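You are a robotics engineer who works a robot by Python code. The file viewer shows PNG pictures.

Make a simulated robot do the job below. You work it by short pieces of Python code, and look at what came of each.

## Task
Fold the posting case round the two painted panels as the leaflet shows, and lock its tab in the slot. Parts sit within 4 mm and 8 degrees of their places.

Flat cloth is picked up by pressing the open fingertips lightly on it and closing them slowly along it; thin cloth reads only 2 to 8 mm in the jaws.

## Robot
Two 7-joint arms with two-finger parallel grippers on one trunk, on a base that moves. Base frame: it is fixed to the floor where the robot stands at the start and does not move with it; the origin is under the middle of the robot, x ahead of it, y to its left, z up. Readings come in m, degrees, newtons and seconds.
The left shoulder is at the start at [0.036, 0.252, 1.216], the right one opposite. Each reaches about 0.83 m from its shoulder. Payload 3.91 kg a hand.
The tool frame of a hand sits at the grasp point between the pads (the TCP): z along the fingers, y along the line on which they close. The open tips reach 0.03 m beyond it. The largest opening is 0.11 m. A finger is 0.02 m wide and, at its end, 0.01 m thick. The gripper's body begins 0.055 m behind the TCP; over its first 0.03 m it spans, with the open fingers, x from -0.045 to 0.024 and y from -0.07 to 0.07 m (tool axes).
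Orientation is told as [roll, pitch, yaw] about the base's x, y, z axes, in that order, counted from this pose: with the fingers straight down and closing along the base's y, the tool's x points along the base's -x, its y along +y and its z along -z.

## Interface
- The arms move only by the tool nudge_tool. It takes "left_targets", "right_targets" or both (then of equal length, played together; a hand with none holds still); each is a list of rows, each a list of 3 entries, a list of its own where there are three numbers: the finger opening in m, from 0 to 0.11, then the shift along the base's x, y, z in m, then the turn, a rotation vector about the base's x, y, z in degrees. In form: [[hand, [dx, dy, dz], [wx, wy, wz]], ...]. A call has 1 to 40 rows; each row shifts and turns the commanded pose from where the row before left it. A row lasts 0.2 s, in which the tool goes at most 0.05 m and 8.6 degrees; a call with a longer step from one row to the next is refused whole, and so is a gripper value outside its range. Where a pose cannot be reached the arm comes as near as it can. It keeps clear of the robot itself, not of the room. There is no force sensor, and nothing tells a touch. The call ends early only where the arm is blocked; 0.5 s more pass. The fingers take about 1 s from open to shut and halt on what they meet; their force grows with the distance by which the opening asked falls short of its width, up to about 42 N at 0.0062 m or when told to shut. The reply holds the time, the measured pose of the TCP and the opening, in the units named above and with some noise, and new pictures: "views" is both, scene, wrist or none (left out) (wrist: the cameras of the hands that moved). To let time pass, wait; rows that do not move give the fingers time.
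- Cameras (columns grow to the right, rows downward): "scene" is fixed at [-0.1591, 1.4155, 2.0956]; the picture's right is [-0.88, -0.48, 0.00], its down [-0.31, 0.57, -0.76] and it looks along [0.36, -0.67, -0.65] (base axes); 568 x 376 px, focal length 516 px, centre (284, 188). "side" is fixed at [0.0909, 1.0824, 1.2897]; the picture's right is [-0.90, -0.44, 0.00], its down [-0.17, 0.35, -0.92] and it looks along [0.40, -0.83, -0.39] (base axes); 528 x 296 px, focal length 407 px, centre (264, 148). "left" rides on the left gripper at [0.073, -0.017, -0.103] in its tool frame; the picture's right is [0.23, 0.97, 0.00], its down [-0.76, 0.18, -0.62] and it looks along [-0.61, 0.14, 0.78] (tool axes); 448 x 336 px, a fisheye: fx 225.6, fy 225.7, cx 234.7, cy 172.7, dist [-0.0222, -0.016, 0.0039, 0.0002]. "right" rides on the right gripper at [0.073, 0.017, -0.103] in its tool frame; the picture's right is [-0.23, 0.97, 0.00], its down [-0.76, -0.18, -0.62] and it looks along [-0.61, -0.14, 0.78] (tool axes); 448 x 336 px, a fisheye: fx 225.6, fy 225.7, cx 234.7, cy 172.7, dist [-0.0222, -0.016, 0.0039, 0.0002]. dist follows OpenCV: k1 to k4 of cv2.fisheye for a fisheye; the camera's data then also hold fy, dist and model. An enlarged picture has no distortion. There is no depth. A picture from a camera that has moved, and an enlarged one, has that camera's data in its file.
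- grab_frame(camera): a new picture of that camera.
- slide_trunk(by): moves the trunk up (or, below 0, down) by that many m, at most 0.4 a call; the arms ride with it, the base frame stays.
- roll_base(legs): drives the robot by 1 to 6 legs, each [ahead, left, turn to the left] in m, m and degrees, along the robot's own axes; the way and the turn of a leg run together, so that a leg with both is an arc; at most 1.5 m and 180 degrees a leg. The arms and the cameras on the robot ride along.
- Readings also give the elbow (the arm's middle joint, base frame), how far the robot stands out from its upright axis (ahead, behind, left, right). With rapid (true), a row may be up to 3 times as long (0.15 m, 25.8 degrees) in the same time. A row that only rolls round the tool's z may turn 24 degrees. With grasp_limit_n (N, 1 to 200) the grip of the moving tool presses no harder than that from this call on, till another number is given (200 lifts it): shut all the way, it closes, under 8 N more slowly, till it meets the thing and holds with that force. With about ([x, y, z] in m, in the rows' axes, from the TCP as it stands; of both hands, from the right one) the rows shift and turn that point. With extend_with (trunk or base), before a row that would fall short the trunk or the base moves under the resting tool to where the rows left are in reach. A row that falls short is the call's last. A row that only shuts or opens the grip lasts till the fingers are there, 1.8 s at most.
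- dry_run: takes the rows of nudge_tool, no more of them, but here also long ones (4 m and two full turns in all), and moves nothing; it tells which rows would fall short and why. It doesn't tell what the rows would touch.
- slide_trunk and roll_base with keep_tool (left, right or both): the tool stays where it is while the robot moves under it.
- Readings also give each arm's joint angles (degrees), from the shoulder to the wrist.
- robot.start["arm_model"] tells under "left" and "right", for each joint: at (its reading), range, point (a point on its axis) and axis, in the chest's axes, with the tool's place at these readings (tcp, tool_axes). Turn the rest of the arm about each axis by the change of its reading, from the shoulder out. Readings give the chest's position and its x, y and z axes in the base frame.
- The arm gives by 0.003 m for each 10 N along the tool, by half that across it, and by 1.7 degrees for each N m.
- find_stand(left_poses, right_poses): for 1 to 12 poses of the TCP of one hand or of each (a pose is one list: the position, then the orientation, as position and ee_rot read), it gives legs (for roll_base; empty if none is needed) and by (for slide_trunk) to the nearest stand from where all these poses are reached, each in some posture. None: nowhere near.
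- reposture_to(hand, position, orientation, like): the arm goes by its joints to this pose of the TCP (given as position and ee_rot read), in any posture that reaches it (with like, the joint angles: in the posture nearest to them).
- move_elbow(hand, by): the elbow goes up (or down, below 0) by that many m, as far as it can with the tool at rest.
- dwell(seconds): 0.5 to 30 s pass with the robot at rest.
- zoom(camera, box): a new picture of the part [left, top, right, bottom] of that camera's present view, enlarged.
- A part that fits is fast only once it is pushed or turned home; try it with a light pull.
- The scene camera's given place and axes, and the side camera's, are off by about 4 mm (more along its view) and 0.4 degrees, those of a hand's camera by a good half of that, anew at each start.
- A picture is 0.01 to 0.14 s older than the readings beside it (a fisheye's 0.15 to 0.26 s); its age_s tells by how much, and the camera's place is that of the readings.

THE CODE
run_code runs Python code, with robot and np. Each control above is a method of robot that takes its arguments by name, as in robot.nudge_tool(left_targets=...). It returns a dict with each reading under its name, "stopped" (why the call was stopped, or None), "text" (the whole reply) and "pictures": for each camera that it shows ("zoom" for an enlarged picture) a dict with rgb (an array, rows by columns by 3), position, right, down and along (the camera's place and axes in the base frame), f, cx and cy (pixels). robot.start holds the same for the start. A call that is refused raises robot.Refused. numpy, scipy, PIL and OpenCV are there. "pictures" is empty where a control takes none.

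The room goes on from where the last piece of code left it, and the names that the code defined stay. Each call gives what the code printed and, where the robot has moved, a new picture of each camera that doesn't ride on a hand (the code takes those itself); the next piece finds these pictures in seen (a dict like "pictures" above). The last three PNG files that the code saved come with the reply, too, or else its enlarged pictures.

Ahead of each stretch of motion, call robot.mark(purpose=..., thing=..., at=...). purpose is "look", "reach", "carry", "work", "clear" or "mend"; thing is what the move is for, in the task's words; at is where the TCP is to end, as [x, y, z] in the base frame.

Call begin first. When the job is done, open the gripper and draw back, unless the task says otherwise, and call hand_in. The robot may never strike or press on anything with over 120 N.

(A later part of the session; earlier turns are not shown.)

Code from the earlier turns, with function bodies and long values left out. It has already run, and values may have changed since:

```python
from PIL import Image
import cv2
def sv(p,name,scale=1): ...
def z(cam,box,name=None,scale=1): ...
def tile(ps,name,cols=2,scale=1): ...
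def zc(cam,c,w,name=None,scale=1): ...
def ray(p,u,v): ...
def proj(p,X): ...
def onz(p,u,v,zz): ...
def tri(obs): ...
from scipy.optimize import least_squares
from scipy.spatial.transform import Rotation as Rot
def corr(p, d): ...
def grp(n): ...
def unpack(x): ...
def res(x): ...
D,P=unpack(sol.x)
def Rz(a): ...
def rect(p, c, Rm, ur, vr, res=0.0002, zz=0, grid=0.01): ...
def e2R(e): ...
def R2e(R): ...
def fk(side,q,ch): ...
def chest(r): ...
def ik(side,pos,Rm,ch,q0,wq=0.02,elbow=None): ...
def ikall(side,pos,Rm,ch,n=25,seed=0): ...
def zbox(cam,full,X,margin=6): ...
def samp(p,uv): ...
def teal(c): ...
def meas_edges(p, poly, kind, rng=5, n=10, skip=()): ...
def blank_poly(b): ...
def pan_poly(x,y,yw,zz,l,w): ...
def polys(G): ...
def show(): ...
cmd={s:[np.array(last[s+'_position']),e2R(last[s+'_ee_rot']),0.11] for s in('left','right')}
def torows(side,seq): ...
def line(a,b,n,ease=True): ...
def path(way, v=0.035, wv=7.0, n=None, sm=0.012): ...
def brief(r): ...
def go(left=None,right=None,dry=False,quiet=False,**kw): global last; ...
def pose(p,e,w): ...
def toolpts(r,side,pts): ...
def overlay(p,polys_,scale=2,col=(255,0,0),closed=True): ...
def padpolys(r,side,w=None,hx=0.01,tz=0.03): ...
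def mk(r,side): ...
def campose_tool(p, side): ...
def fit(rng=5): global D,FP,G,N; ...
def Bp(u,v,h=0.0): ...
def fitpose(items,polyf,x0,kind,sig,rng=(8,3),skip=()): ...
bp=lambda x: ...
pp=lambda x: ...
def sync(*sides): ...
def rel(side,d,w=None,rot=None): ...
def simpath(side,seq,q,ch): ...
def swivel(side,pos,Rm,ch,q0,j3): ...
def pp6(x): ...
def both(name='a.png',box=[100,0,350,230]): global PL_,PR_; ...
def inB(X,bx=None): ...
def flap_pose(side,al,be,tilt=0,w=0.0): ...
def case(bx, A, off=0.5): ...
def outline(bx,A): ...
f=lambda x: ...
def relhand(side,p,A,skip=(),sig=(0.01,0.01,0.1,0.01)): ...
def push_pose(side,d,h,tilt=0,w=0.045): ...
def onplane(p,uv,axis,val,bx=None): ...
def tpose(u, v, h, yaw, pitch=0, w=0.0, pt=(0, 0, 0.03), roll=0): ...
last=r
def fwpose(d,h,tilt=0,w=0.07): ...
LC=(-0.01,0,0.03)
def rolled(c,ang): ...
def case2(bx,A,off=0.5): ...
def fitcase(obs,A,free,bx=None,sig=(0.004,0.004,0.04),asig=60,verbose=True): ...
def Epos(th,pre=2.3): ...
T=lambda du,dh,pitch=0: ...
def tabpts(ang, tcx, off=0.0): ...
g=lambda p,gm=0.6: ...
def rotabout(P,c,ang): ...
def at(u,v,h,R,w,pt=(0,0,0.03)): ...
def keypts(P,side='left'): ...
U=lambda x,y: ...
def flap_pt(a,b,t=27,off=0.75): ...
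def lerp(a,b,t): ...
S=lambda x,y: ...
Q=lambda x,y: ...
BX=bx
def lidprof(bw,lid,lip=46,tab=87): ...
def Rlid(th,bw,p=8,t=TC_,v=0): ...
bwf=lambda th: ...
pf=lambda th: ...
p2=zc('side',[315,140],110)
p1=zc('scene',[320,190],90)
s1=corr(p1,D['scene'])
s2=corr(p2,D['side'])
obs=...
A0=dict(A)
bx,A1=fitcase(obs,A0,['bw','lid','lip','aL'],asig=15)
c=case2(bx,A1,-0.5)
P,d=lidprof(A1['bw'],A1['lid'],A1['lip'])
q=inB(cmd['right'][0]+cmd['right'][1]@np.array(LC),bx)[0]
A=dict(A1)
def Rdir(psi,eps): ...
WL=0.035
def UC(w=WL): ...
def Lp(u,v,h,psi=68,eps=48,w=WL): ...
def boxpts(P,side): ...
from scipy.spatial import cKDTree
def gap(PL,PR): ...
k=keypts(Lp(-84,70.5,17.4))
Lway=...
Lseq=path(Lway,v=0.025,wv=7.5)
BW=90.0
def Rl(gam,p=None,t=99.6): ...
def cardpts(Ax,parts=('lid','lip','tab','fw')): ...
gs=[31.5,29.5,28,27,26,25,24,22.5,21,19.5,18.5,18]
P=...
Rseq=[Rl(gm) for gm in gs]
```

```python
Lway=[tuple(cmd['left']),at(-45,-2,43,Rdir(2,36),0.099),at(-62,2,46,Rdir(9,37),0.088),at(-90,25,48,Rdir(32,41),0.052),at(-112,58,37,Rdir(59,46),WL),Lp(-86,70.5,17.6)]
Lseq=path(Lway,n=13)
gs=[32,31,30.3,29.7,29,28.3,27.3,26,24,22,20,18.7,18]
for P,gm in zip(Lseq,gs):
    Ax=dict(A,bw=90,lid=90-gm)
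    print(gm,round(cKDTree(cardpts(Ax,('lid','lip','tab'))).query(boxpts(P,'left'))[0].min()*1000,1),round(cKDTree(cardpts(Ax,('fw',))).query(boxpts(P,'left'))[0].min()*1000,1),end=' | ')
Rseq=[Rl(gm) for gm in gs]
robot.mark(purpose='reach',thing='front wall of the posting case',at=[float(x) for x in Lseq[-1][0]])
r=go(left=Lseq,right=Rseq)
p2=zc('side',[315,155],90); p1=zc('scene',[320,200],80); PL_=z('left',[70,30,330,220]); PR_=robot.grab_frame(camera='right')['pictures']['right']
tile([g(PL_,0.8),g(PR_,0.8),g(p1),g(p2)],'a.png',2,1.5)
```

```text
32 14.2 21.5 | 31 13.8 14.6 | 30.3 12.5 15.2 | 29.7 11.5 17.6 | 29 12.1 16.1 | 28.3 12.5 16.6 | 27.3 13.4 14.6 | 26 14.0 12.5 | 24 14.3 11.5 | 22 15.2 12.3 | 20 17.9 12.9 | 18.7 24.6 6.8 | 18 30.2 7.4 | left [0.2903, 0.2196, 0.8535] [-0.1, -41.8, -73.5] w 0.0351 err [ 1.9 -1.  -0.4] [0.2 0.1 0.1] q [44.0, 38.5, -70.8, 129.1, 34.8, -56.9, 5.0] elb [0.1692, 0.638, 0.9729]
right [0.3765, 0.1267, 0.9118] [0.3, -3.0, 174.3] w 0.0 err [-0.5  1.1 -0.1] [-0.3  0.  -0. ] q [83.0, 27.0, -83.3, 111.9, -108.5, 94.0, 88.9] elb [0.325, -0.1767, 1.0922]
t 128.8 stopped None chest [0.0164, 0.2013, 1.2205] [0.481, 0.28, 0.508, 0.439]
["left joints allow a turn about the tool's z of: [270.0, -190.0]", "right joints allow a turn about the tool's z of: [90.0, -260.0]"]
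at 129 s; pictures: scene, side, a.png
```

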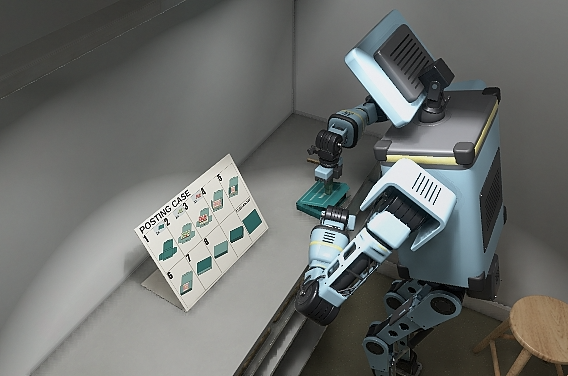

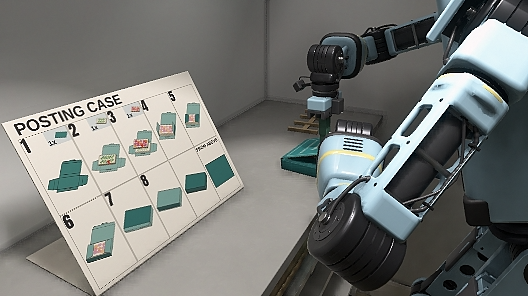

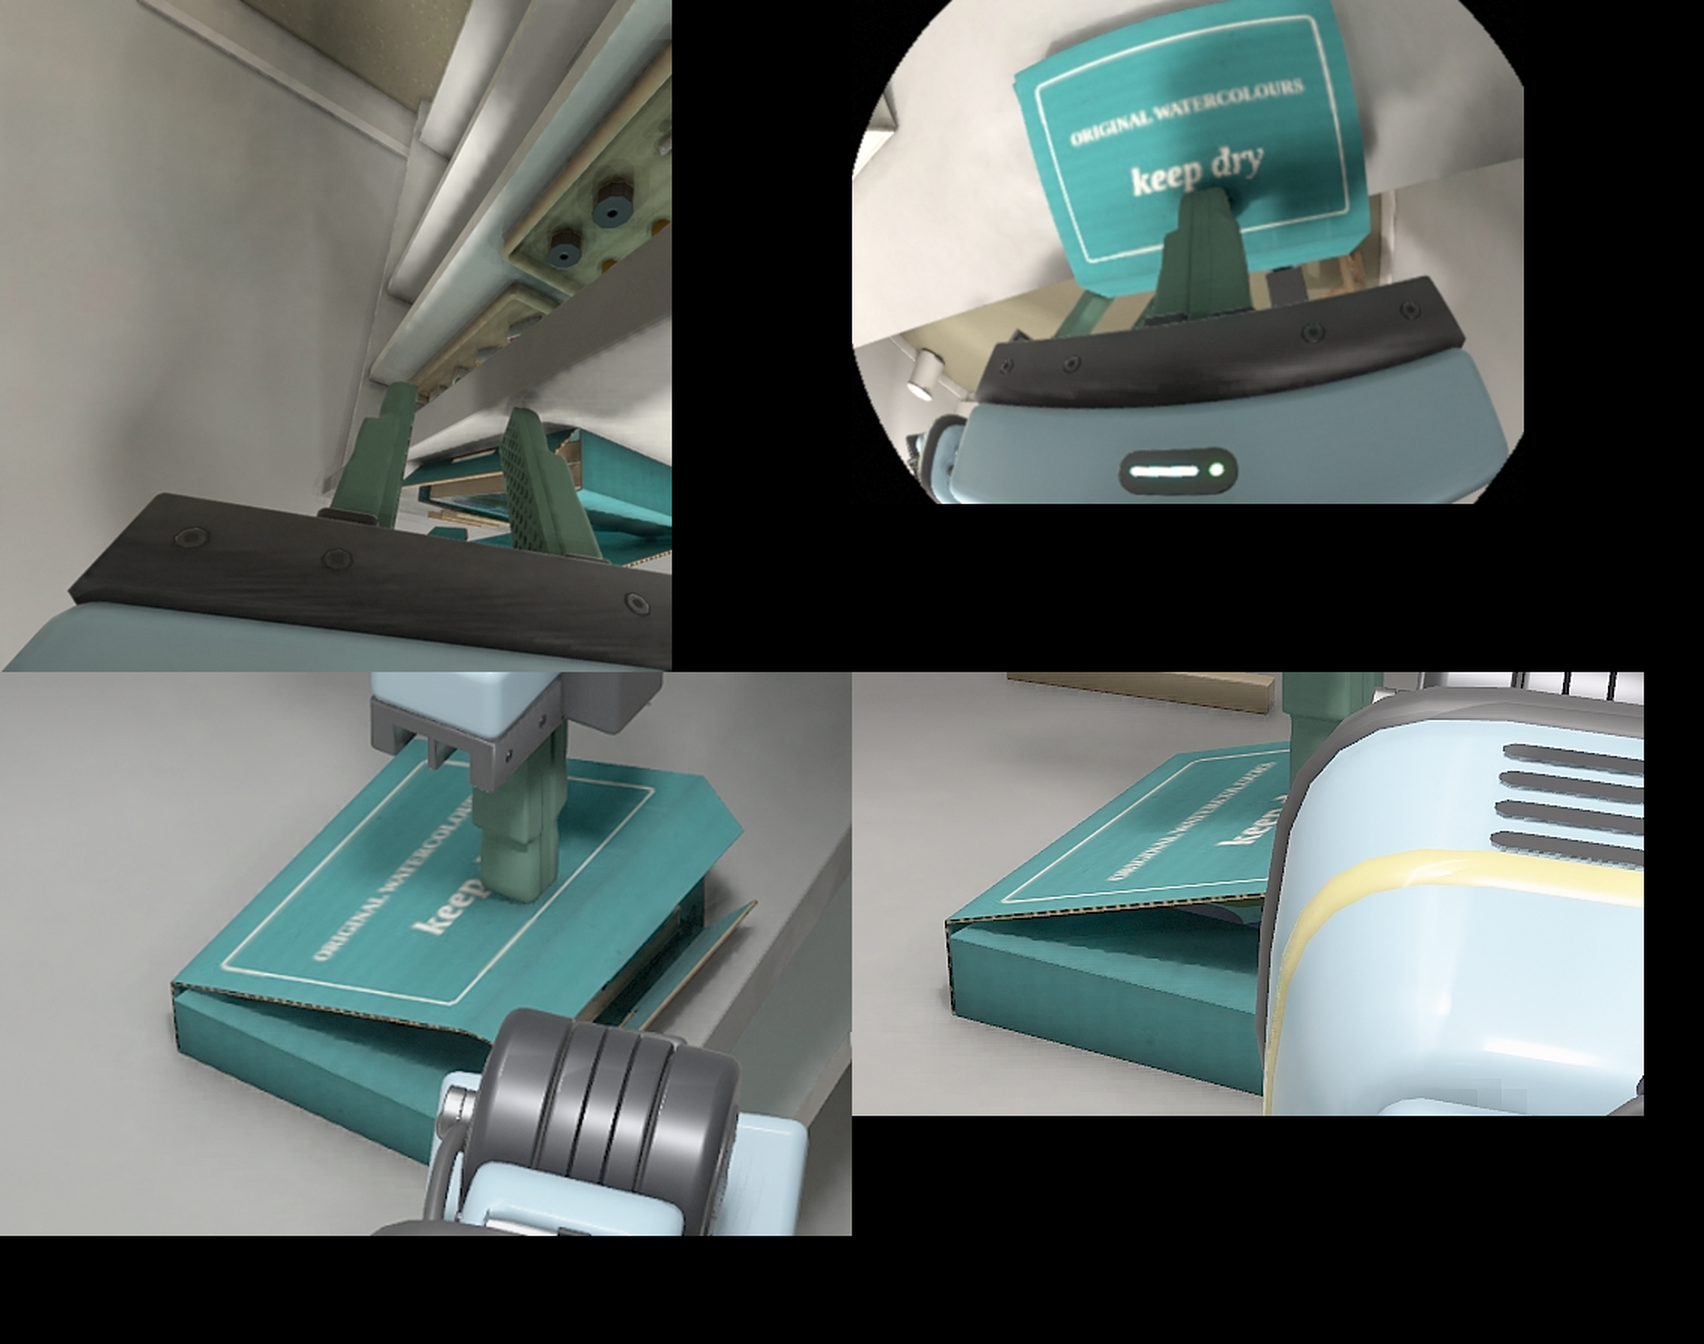

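```python
a1=z('left',[195,120,315,210])
c=case2(BX,dict(A,bw=90,lid=72,aL=80,bL=88),0)
im=overlay(corr(dict(a1,rgb=g(a1,0.7)),D['left']),[c[k] for k in('fw','slot','wL','fL','tab','lip')],2.5)
Image.fromarray(im).save('a.png'); Image.fromarray(cv2.resize(g(a1,0.7),None,fx=2.5,fy=2.5,interpolation=cv2.INTER_CUBIC)).save('b.png')
print(inB(toolpts(last,'left',[UC()])))
```

```text
[[-83.9846  69.8551  17.0653]]
at 129 s; pictures: a.png, b.png
```

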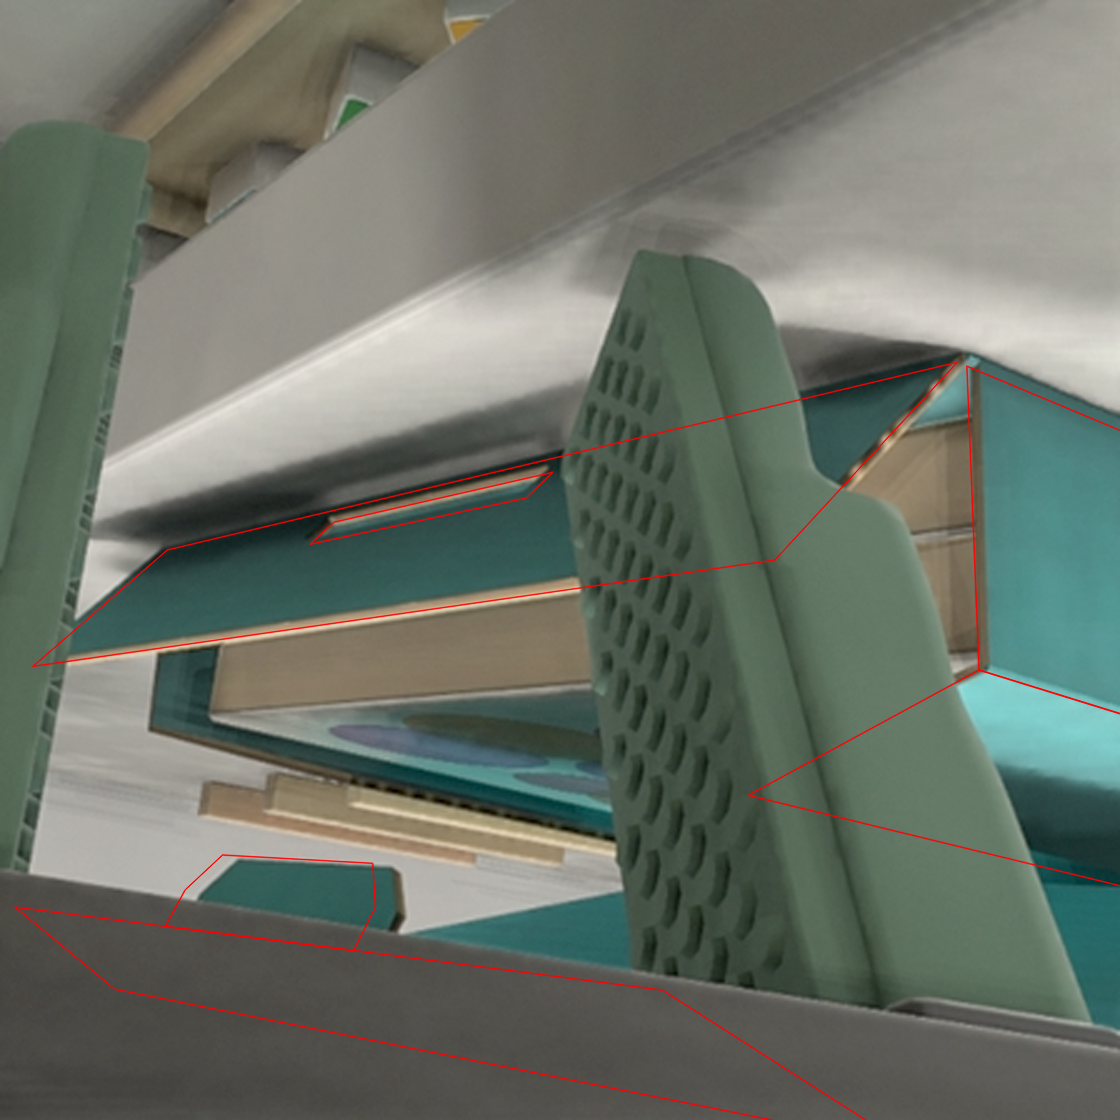

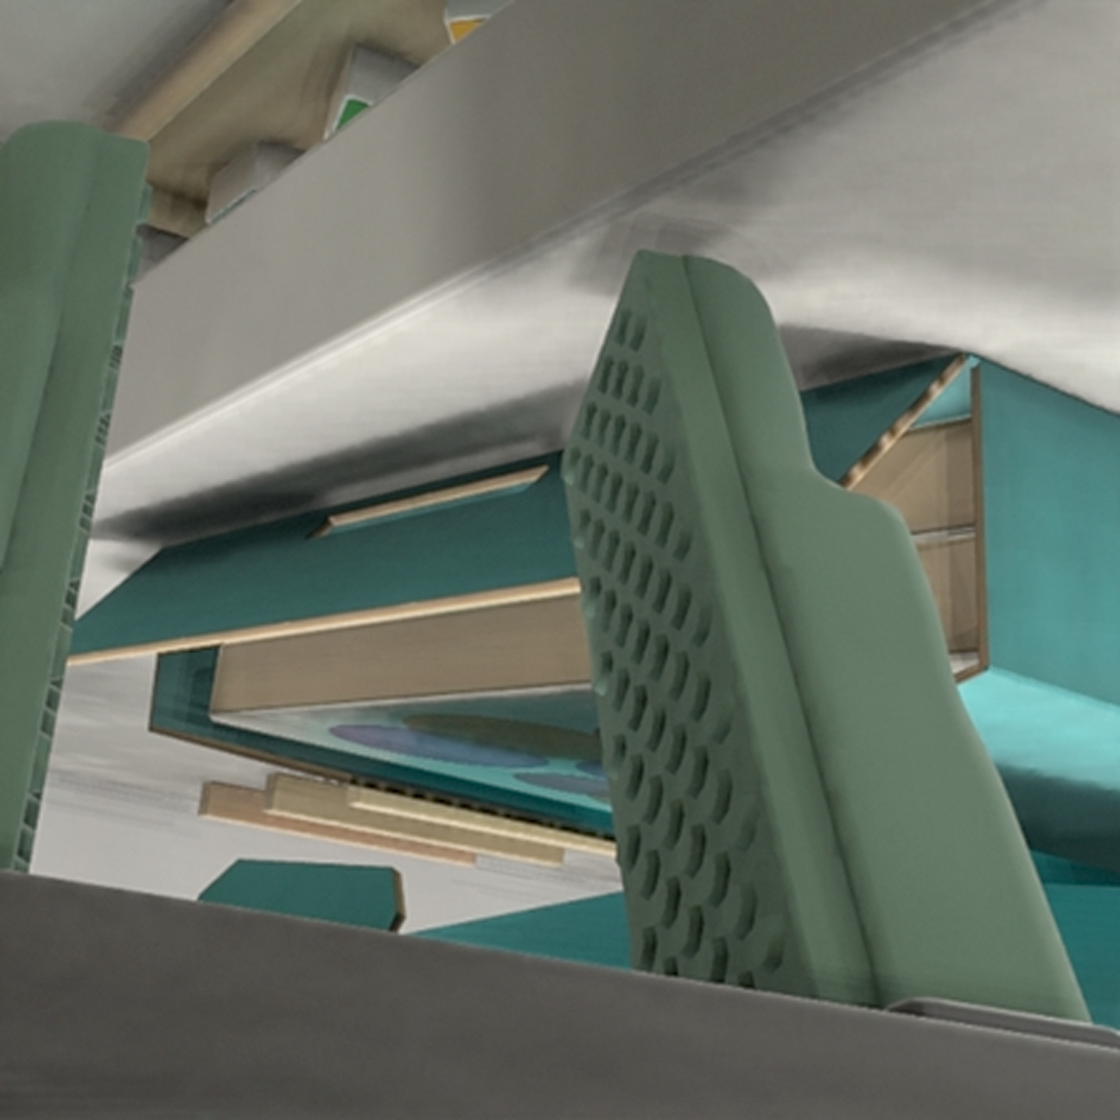

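```python
Lseq=line(tuple(cmd['left']),Lp(-60.5,70.7,17.3),5)
Rseq=[Rl(gm) for gm in(17.3,16,14.3,12.8,12)]
robot.mark(purpose='work',thing='front wall of the posting case',at=[float(x) for x in Lseq[-1][0]])
r=go(left=Lseq,right=Rseq)
a1=z('left',[185,120,305,210]); p1=zc('scene',[320,200],70); p2=zc('side',[305,160],70)
c=case2(BX,dict(A,bw=90,lid=78,aL=80,bL=90,fw=90,lip=46),0)
im=overlay(corr(dict(a1,rgb=g(a1,0.7)),D['left']),[c[k] for k in('fw','slot','wL','tab','lip')],2.5)
Image.fromarray(im).save('a.png')
tile([overlay(corr(dict(p1,rgb=g(p1)),D['scene']),[c[k] for k in('fw','wL','lid','lip','bw')],1.5),overlay(corr(dict(p2,rgb=g(p2)),D['side']),[c[k] for k in('fw','wL','lid','lip','bw')],1.5)],'b.png',2,1)
print(inB(toolpts(last,'left',[UC()])))
```

```text
left [0.315, 0.2176, 0.8528] [-0.2, -41.8, -73.4] w 0.0351 err [ 1.2 -0.6 -0.8] [0.1 0.2 0.1] q [46.8, 37.3, -70.1, 125.4, 38.9, -56.0, 2.8] elb [0.182, 0.6314, 0.9771]
right [0.3746, 0.1271, 0.9013] [0.1, -1.9, 174.3] w 0.0 err [ 1.   1.1 -0.8] [-0.1  0.1 -0. ] q [82.0, 27.1, -84.3, 112.5, -111.0, 93.0, 89.5] elb [0.3156, -0.1782, 1.0896]
t 130.2 stopped None chest [0.0164, 0.2014, 1.2205] [0.476, 0.28, 0.503, 0.439]
["left joints allow a turn about the tool's z of: [270.0, -190.0]", "right joints allow a turn about the tool's z of: [90.0, -260.0]"]
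[[-59.2181  70.3189  16.3296]]
at 130 s; pictures: scene, side, a.png, b.png
```

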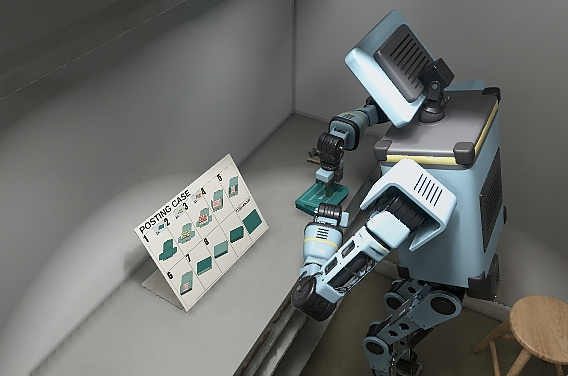

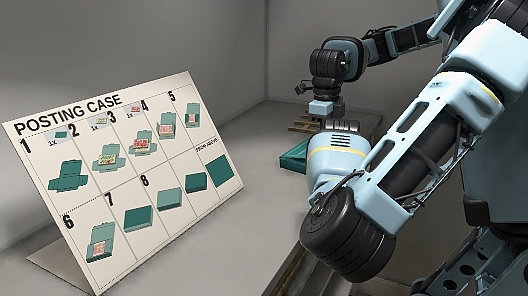

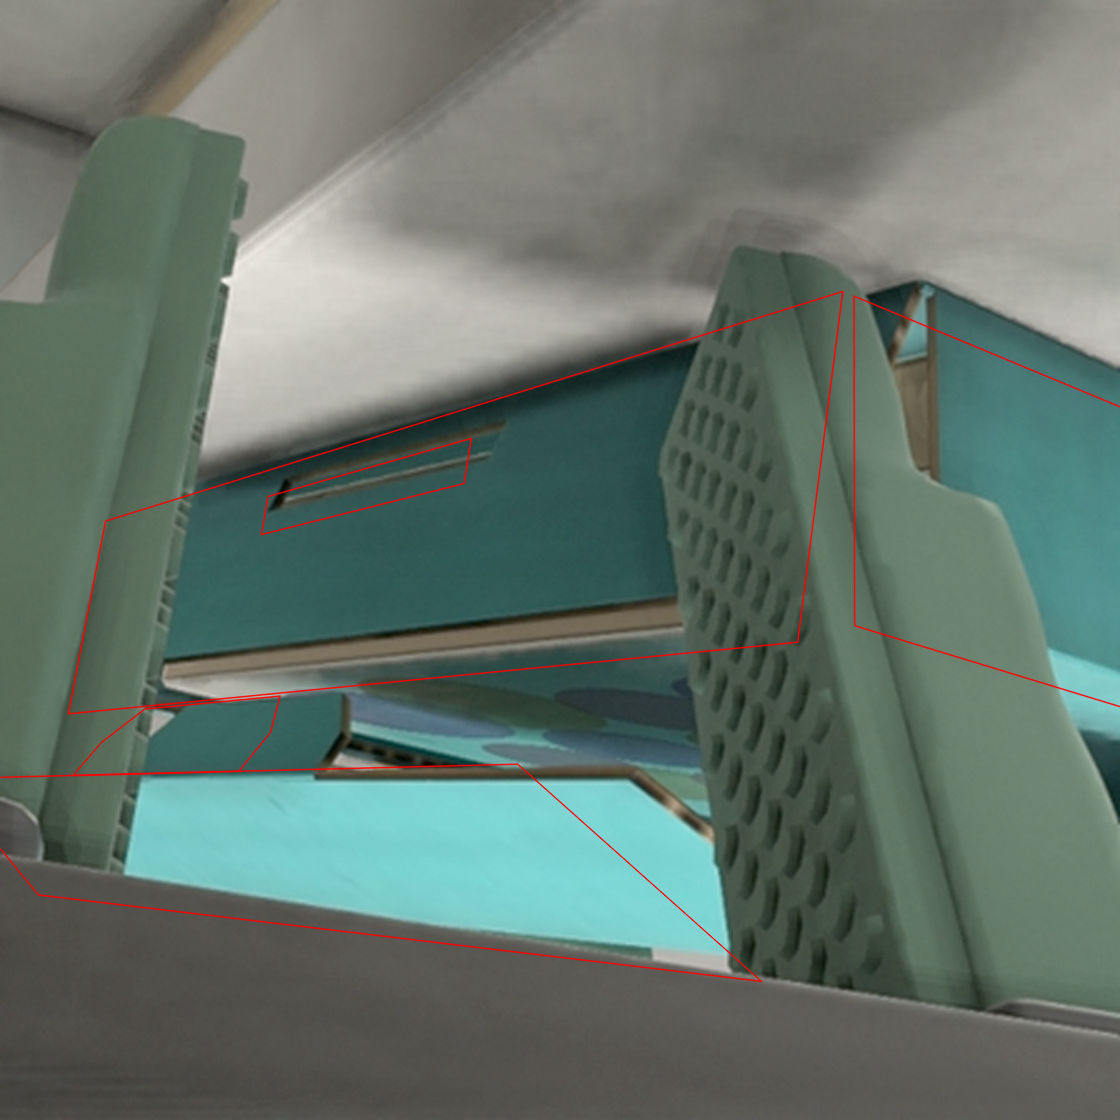

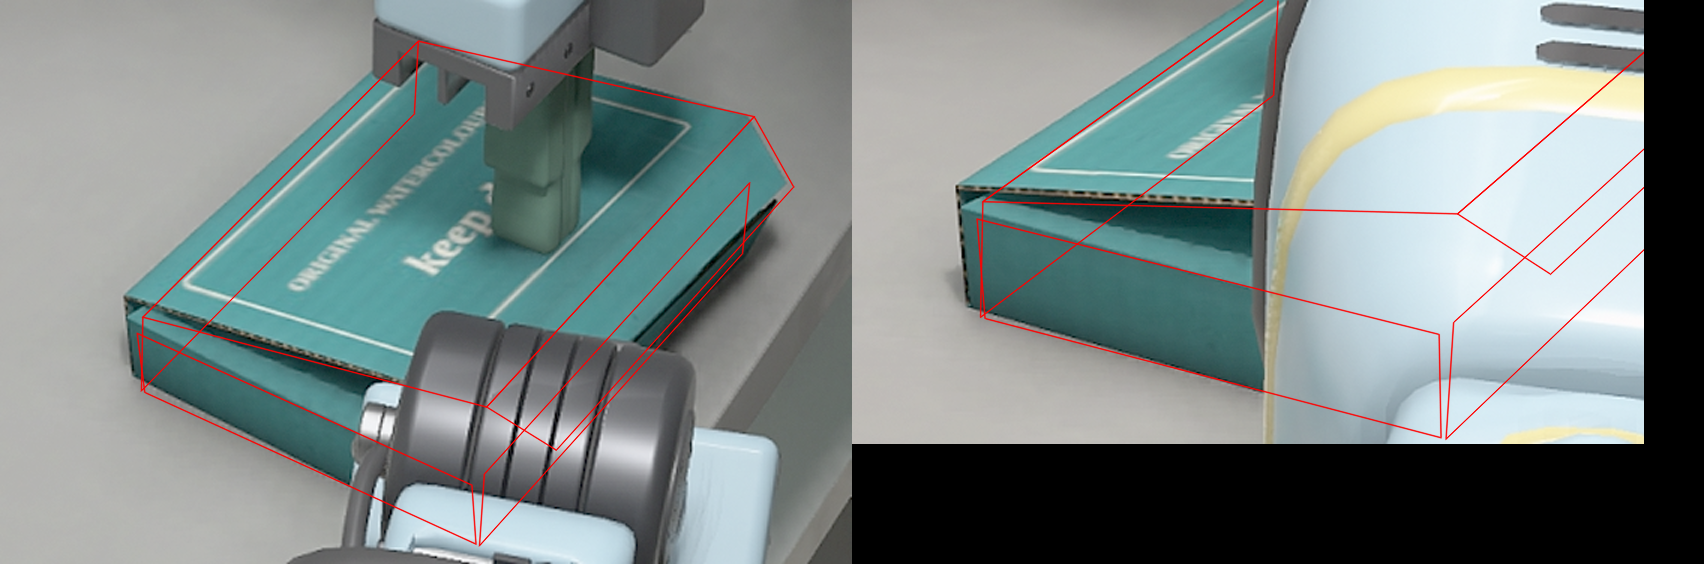

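```python
s1=corr(p1,D['scene']); s2=corr(p2,D['side']); cl=corr(a1,D['left'])
S=lambda x,y:(x/1.5,y/1.5); Q=lambda x,y:((x-852)/1.5,y/1.5); W=lambda x,y:(x/2.5,y/2.5)
obs=[(s1,'lid',3,S(125,297),-0.5),(s1,'bw',3,S(132,376),-0.5),(s1,'lid',1,S(750,117),-0.5),(s1,'lip',1,S(786,186),-0.5),
(s2,'lid',3,Q(957,186),-0.5),(s2,'bw',3,Q(963,305),-0.5),
(cl,'fw',3,W(918,281),-0.5),(cl,'slot',3,W(505,423),-0.5),(cl,'slot',0,W(287,479),-0.5),(cl,'lip',2,W(636,770),0),(cl,'tab',3,W(346,697),0),(cl,'tab',5,W(317,775),0)]
def fit2(obs,lines,A,free,bx=None,sig=(0.01,0.01,0.1),asig=20):
    bx=np.array(BX if bx is None else bx)
    def f(x):
        a=dict(A); a.update({k:v for k,v in zip(free,x[3:])}); r=[]; cs={o:case2(x[:3],a,o) for o in(-0.5,0,0.5)}
        for p,part,i,uv,off in obs:
            X=cs[off][part][i]; dist=(X-p['position'])@p['along']
            r+=list((proj(p,X)[0]-np.array(uv))*dist/p['f']/0.0005)
        for p,part,i,j,uv,off in lines:
            X=cs[off][part][[i,j]]; q=proj(p,X); dist=(X.mean(0)-p['position'])@p['along']; d=q[1]-q[0]; d/=np.linalg.norm(d); e=np.array(uv)-q[0]
            r.append((d[0]*e[1]-d[1]*e[0])*dist/p['f']/0.0005)
        return np.r_[r,(x[:3]-bx)/np.array(sig),(x[3:]-[A.get(k,0) for k in free])/asig]
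    s=least_squares(f,np.r_[bx,[A.get(k,0) for k in free]],x_scale=[0.001,0.001,0.01]+[1]*len(free))
    a=dict(A); a.update({k:round(float(v),1) for k,v in zip(free,s.x[3:])})
    print(s.x[:2],np.round(np.degrees(s.x[2]),2),a,'res mm',np.round(s.fun[:2*len(obs)+len(lines)]/2,1))
    return s.x[:3],a
lines=[(cl,'fw',1,2,W(163,662),-0.5),(cl,'fw',1,2,W(678,597),-0.5),(cl,'fw',3,2,W(891,360),-0.5),(cl,'wL',0,1,W(938,478),-0.5)]
bx,A1=fit2(obs,lines,dict(A,bw=90,lid=78,aL=80,bL=90,fw=75,lip=46),['bw','lid','lip','tab','fw','aL'])
c=case2(bx,A1,0)
im=overlay(corr(dict(a1,rgb=g(a1,0.7)),D['left']),[c[k] for k in('fw','slot','wL','tab','lip')],2.5)
Image.fromarray(im).save('a.png')
print('UC',inB(toolpts(last,'left',[UC()]),bx),'LC',inB(toolpts(last,'right',[LC]),bx)); print(np.round(lidprof(A1['bw'],A1['lid'],A1['lip'],A1['tab'])[0],1))
```

```text
[0.4034 0.1226] -8.48 {'bw': 85.8, 'lid': 82.0, 'lip': 48.7, 'aL': 82.2, 'bL': 90, 'aR': 101.5, 'bR': 70.1, 'fw': 67.1, 'roll': 0.2, 'tab': 81.0} res mm [ 0.2  0.4 -1.1 -0.1 -0.8  0.  -0.6  1.5  0.3 -0.  -0.2  0.1 -0.1  1.8 -0.7  1.  -1.6  1.   0.1  0.7 -0.1  0.1 -0.3  0.3  0.5 -0.3 -0.2  0. ]
UC [[-65.0136  67.6031  16.3296]] LC [[-40.1642  -0.3942  50.9481]]
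[[ 58.7   0.8]
 [ 60.9  30.2]
 [-55.7  55.4]
 [-74.2  41.7]
 [-69.6  32.8]]
at 130 s; pictures: a.png
```

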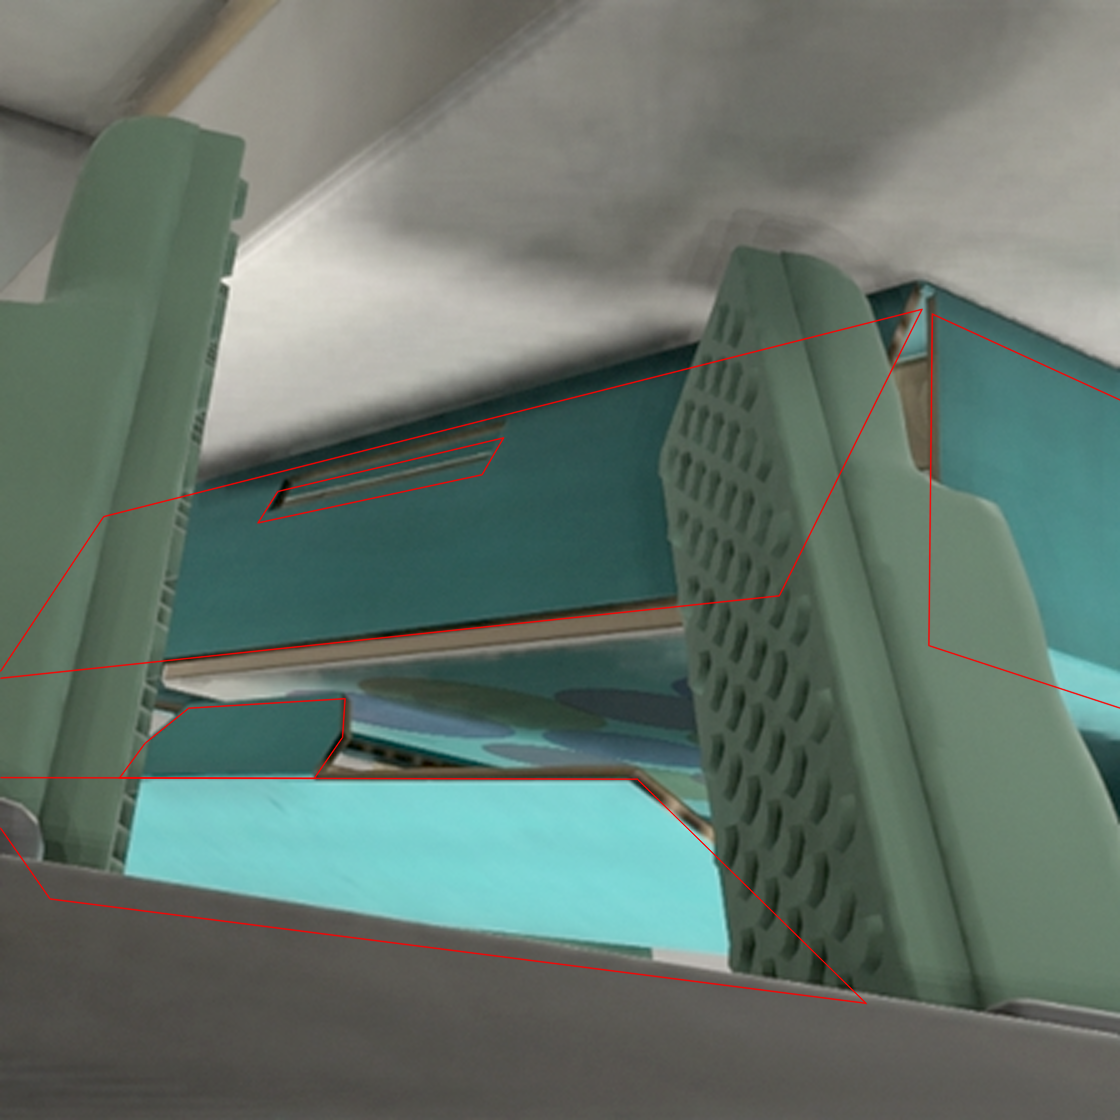

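```python
def fit3(obs,lines,A,free,cams,bx=None,sig=(0.01,0.01,0.1),asig=20,csig=0.0012):
    bx=np.array(BX if bx is None else bx); nf=len(free)
    def sh(p,x):
        for k,cm in enumerate(cams):
            if any(p is q for q in cm): return dict(p,position=np.array(p['position'])+x[3+nf+3*k:6+nf+3*k])
        return p
    def f(x):
        a=dict(A); a.update({k:v for k,v in zip(free,x[3:3+nf])}); r=[]; cs={o:case2(x[:3],a,o) for o in(-0.5,0,0.5)}
        for p,part,i,uv,off in obs:
            p=sh(p,x); X=cs[off][part][i]; dist=(X-p['position'])@p['along']
            r+=list((proj(p,X)[0]-np.array(uv))*dist/p['f']/(0.0003 if dist<0.5 else 0.0007))
        for p,part,i,j,uv,off in lines:
            p=sh(p,x); X=cs[off][part][[i,j]]; q=proj(p,X); dist=(X.mean(0)-p['position'])@p['along']; d=q[1]-q[0]; d/=np.linalg.norm(d); e=np.array(uv)-q[0]
            r.append((d[0]*e[1]-d[1]*e[0])*dist/p['f']/(0.0003 if dist<0.5 else 0.0007))
        return np.r_[r,(x[:3]-bx)/np.array(sig),(x[3:3+nf]-[A.get(k,0) for k in free])/asig,x[3+nf:]/csig]
    s=least_squares(f,np.r_[bx,[A.get(k,0) for k in free],np.zeros(3*len(cams))],x_scale=[0.001,0.001,0.01]+[1]*nf+[0.001]*3*len(cams))
    a=dict(A); a.update({k:round(float(v),1) for k,v in zip(free,s.x[3:3+nf])})
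    sd=np.sqrt(np.diag(np.linalg.inv(s.jac.T@s.jac)))
    print(s.x[:2],np.round(np.degrees(s.x[2]),2),{k:(a[k],round(float(e),1)) for k,e in zip(free,sd[3:3+nf])},'cam',np.round(s.x[3+nf:]*1000,1),'res',np.round(s.fun[:2*len(obs)+len(lines)],1))
    return s.x[:3],a,s.x[3+nf:]
obs3=obs+[(cl,'slot',1,W(268,512),-0.5),(cl,'tab',4,W(347,737),0)]
bx,A1,cs_=fit3(obs3,lines,dict(A,bw=90,lid=78,aL=80,bL=90,fw=75,lip=46),['bw','lid','lip','tab','fw','aL'],[[cl]])
c=case2(bx,A1,-0.5); cl2=corr(dict(a1,rgb=g(a1,0.7)),D['left']); cl2['position']=cl2['position']+cs_
Image.fromarray(overlay(cl2,[c[k] for k in('fw','slot','wL','tab','lip')],2.5)).save('a.png')
print('UC',inB(toolpts(last,'left',[UC()]),bx),'LC',inB(toolpts(last,'right',[LC]),bx)); print(np.round(lidprof(A1['bw'],A1['lid'],A1['lip'],A1['tab'])[0],1))
```

```text
[0.4032 0.1221] -8.03 {'bw': (84.4, 1.1), 'lid': (83.7, 1.4), 'lip': (43.2, 2.4), 'tab': (87.6, 3.1), 'fw': (71.5, 0.9), 'aL': (83.6, 1.7)} cam [-1.2 -0.7  1.7] res [ 0.3  0.5 -0.6  0.3 -1.8 -0.8  0.2 -0.1  0.5 -0.   0.6  0.3  0.6  1.2  1.  -0.4 -0.9 -0.1 -0.3  0.8  0.9 -0.1 -0.3 -0.2 -0.3 -0.2 -0.6 -0.9  1.2
 -1.1 -0.4  0. ]
UC [[-64.3543  68.6887  16.3296]] LC [[-40.04     0.4982  50.9481]]
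[[ 58.7   0.8]
 [ 61.6  30.1]
 [-55.2  54.7]
 [-74.8  42.8]
 [-70.   34. ]]
at 130 s; pictures: a.png
```

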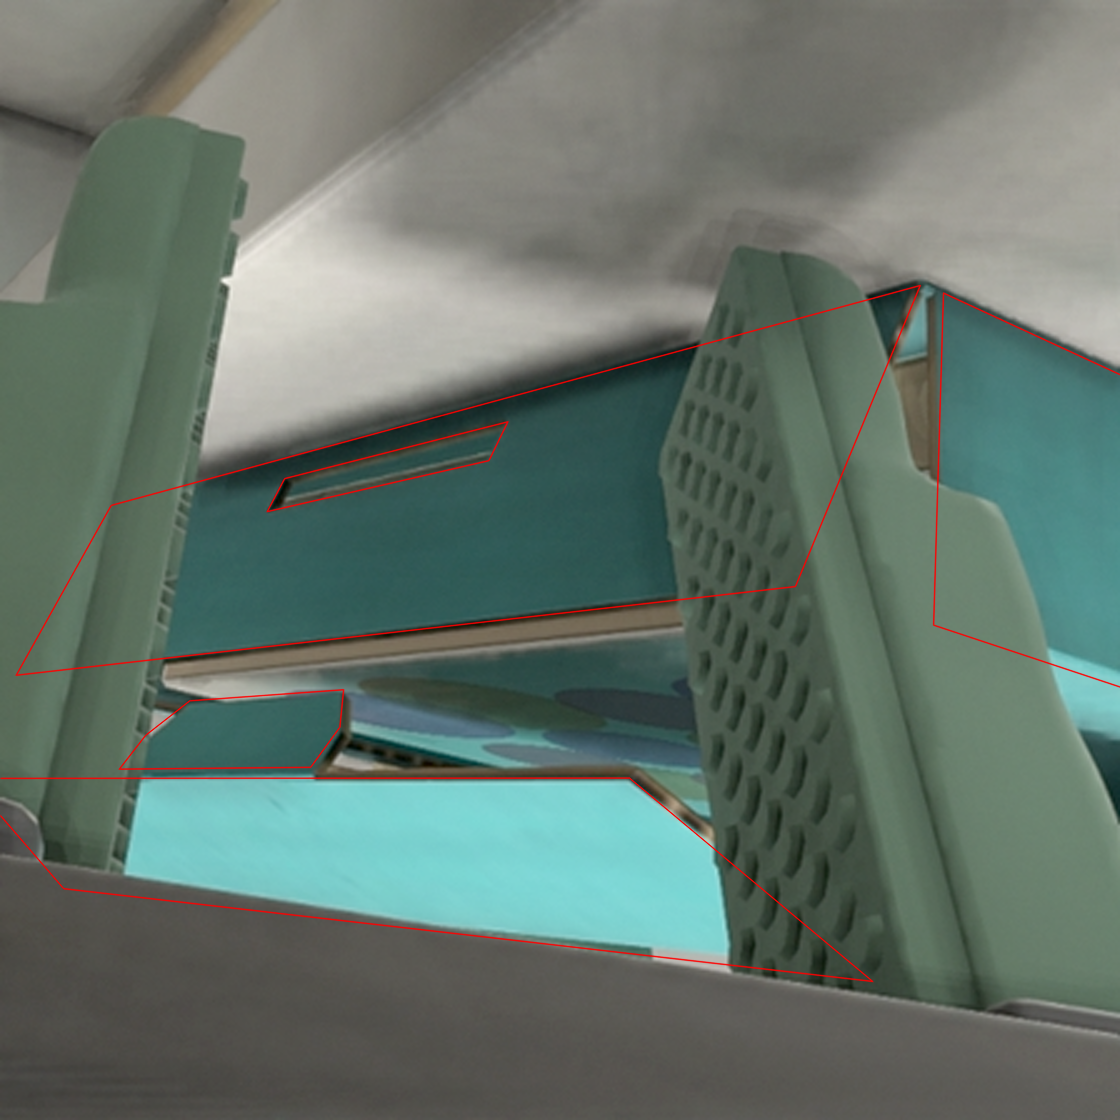

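```python
BX=bx; A=A1; A['lip']=45; A['tab']=85
uc=inB(cmd['left'][0]+cmd['left'][1]@np.array(UC()))[0]; lc=inB(cmd['right'][0]+cmd['right'][1]@np.array(LC))[0]; print(uc,lc)
def Rp(u,h,p=1.0,v=0): return tpose(u,v,h,180,p,0.0,pt=LC)
Rseq=[Rp(lc[0]-2.5,lc[2]-1.5,2),Rp(lc[0]-4.2,lc[2]-5,1.5),Rp(lc[0]-5.2,lc[2]-9,1.2),Rp(lc[0]-5.7,lc[2]-11.5,1)]
Lc=tuple(cmd['left']); Le=(Lc[0]+Rz(BX[2])@[0.001,0.0022,0.0003],Lc[1],Lc[2])
Lseq=[Lc]+line(Lc,Le,3)
robot.mark(purpose='work',thing='lid of the posting case',at=[float(x) for x in Rseq[-1][0]])
r=go(left=Lseq,right=Rseq)
def look(Ax,box=[185,120,305,210],parts=('fw','slot','wL','tab','lip'),off=-0.5,cs=None):
    global a1,p1,p2,cl,s1,s2
    a1=z('left',box); p1=zc('scene',[320,200],70); p2=zc('side',[305,160],70)
    cl=corr(dict(a1,rgb=g(a1,0.7)),D['left']); s1=corr(dict(p1,rgb=g(p1)),D['scene']); s2=corr(dict(p2,rgb=g(p2)),D['side'])
    c=case2(BX,Ax,off); c2=dict(cl,position=cl['position']+(cs_ if cs is None else cs))
    Image.fromarray(overlay(c2,[c[k] for k in parts],2.5)).save('a.png')
    tile([overlay(s,[c[k] for k in('wL','lid','lip','bw')],1.5) for s in(s1,s2)],'b.png',2,1)
    print('UC',inB(toolpts(last,'left',[UC(cmd['left'][2])])).round(1),'LC',inB(toolpts(last,'right',[LC])).round(1))
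look(dict(A,bw=88,lid=87))
```

```text
[-65.6508  69.0166  17.3   ] [-40.8234  -0.7195  51.6916]
left [0.3161, 0.2186, 0.8541] [-0.1, -41.8, -73.4] w 0.035 err [ 1.1 -1.7  0.2] [0.2 0.1 0.2] q [46.8, 37.6, -70.0, 125.4, 39.2, -55.7, 2.5] elb [0.1846, 0.6351, 0.976]
right [0.366, 0.1269, 0.89] [0.3, -1.0, 172.1] w 0.0 err [-1.6 -0.2 -0.7] [-0.3  0.   0.1] q [80.6, 27.3, -85.2, 113.5, -113.4, 92.4, 92.7] elb [0.3158, -0.177, 1.0812]
t 131.4 stopped None chest [0.0164, 0.2013, 1.2205] [0.467, 0.28, 0.505, 0.439]
["left joints allow a turn about the tool's z of: [270.0, -200.0]", "right joints allow a turn about the tool's z of: [90.0, -270.0]"]
UC [[-63.4  69.9  17.7]] LC [[-48.1  -0.6  39.5]]
at 131 s; pictures: scene, side, a.png, b.png
```

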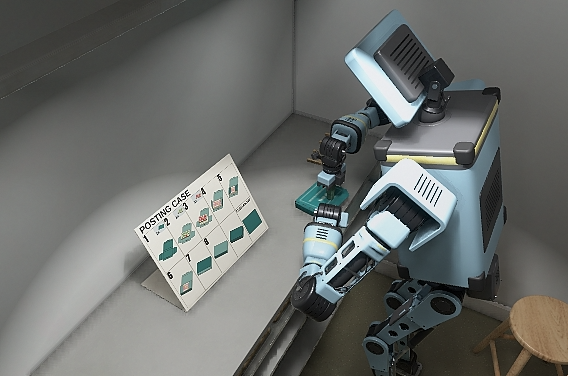

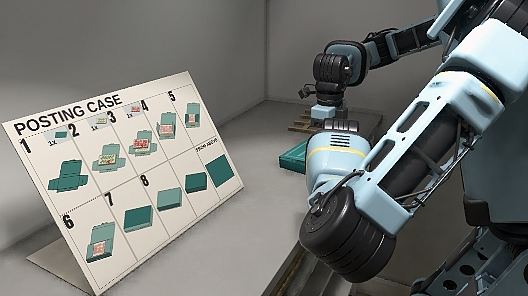

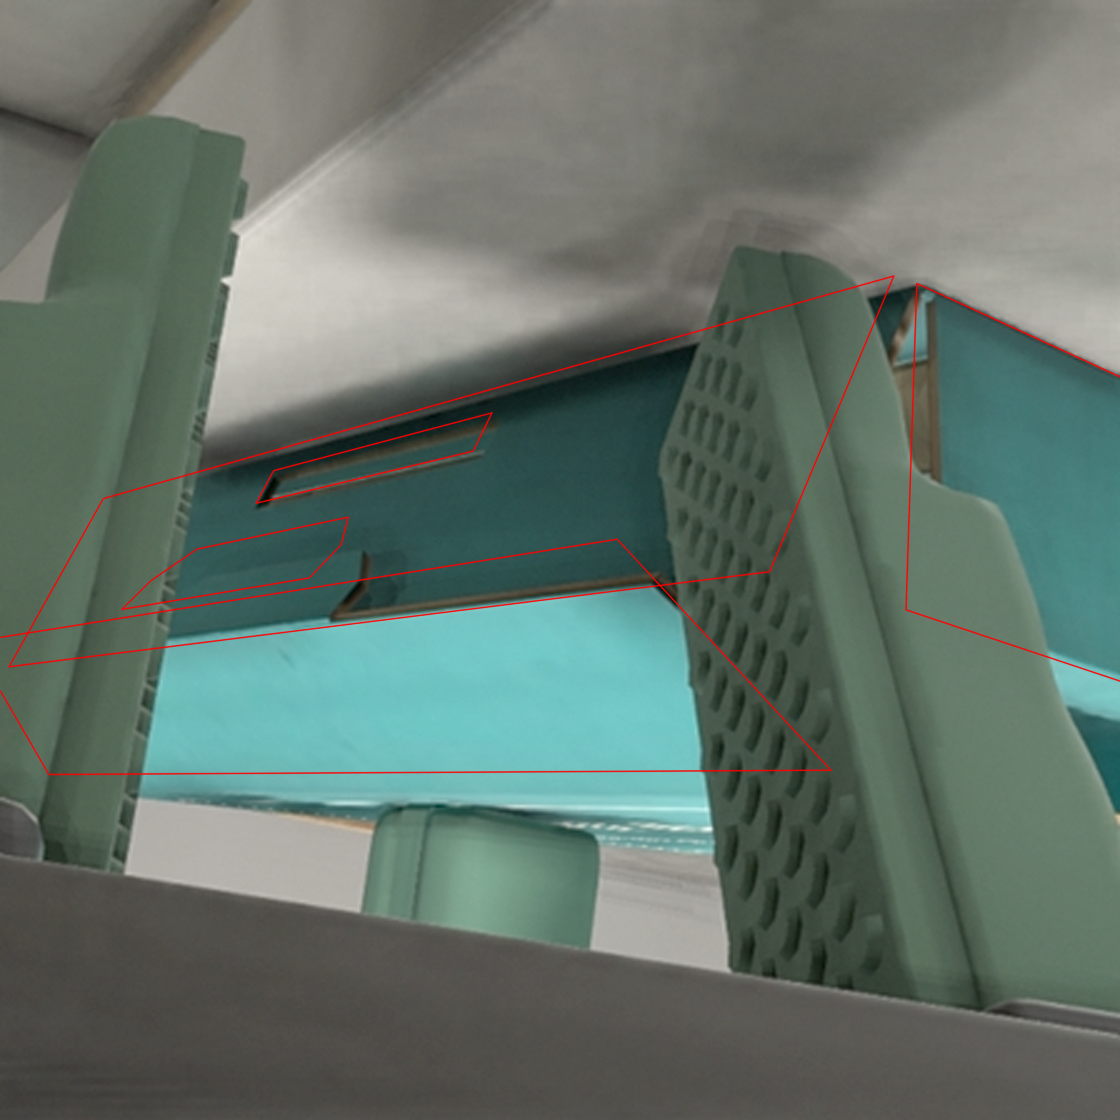

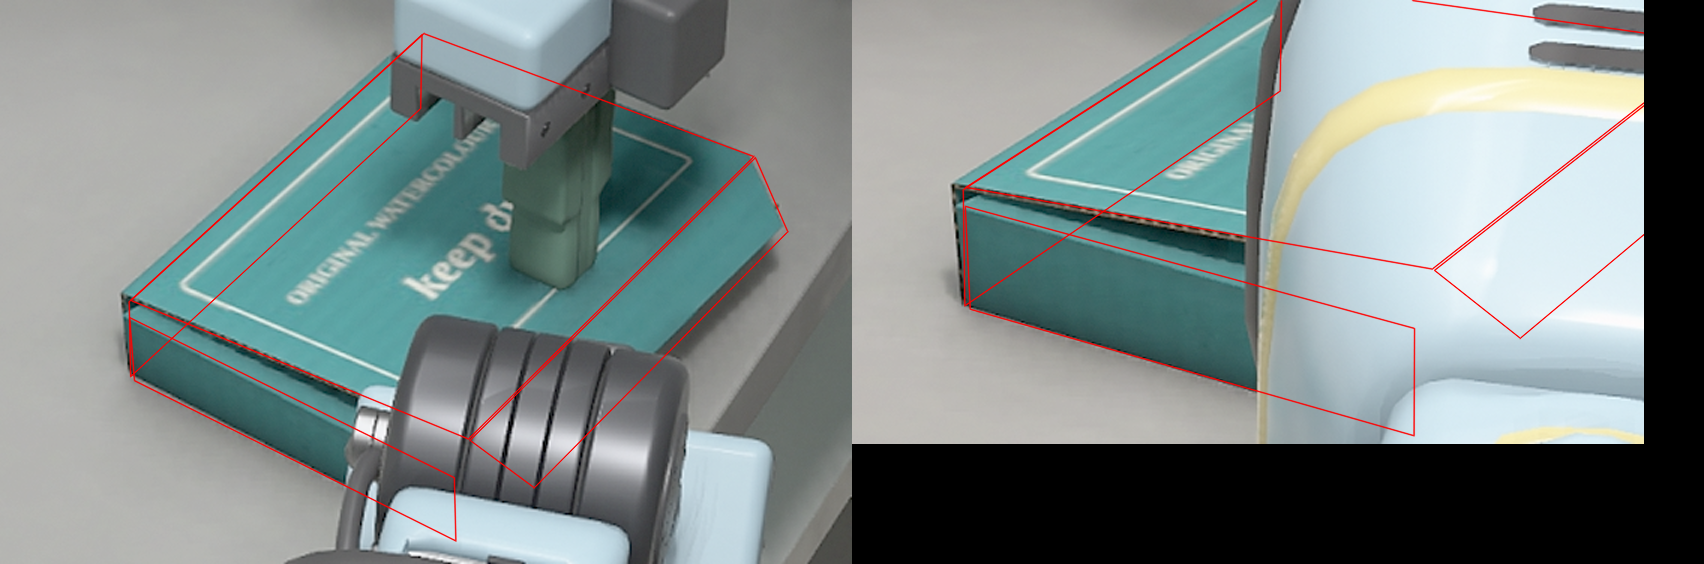

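```python
obs=[(s1,'lid',3,S(122,295),-0.5),(s1,'bw',3,S(130,376),-0.5),(s1,'lid',1,S(751,158),-0.5),(s1,'lip',1,S(785,227),-0.5),
(s2,'lid',3,Q(953,184),-0.5),(s2,'bw',3,Q(961,304),-0.5),
(cl,'fw',3,W(918,285),-0.5),(cl,'slot',3,W(497,424),-0.5),(cl,'slot',0,W(273,479),-0.5),(cl,'slot',1,W(259,506),-0.5),(cl,'lip',2,W(655,583),-0.5),(cl,'tab',3,W(361,553),-0.5),(cl,'tab',4,W(361,584),-0.5),(cl,'tab',5,W(333,611),-0.5)]
lines=[(cl,'fw',3,2,W(890,360),-0.5),(cl,'wL',0,1,W(939,480),-0.5),(s2,'lid',3,2,Q(1246,236),-0.5),(cl,'lip',1,2,W(172,638),-0.5),(cl,'lid',1,2,W(700,800),-0.5)]
bx,A1,cs_=fit3(obs,lines,dict(A,bw=86,lid=88),['bw','lid','lip','tab','fw','aL'],[[cl]])
print('UC',inB(toolpts(last,'left',[UC()]),bx),'LC',inB(toolpts(last,'right',[LC]),bx)); print(np.round(lidprof(A1['bw'],A1['lid'],A1['lip'],A1['tab'])[0],1))
b1=zc('side',[287,158],22); b2=zc('scene',[298,204],20); PR_=z('right',[110,0,370,230])
tile([g(b1),g(b2),g(PR_,0.8)],'a.png',2,1.5)
```

```text
[0.4028 0.1227] -9.13 {'bw': (82.5, 0.7), 'lid': (92.1, 0.8), 'lip': (40.5, 1.0), 'tab': (91.1, 2.1), 'fw': (74.0, 3.1), 'aL': (81.8, 1.7)} cam [-1.2 -0.7  0.6] res [-0.  -0.  -0.4 -0.6 -1.  -0.5  0.1  1.3  0.1 -0.1  0.5  0.1 -0.5  0.8  1.2 -1.1 -0.  -1.3 -0.8  1.5 -0.5  0.7  1.8 -0.6 -0.2 -1.6 -1.6  0.4  0.
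 -0.   0.1 -1.2 -0.2]
UC [[-64.1545  68.0426  17.6653]] LC [[-47.5097  -2.1188  39.4795]]
[[ 58.7   0.8]
 [ 62.6  30. ]
 [-56.2  41.2]
 [-75.   28. ]
 [-69.1  19.9]]
at 131 s; pictures: a.png
```

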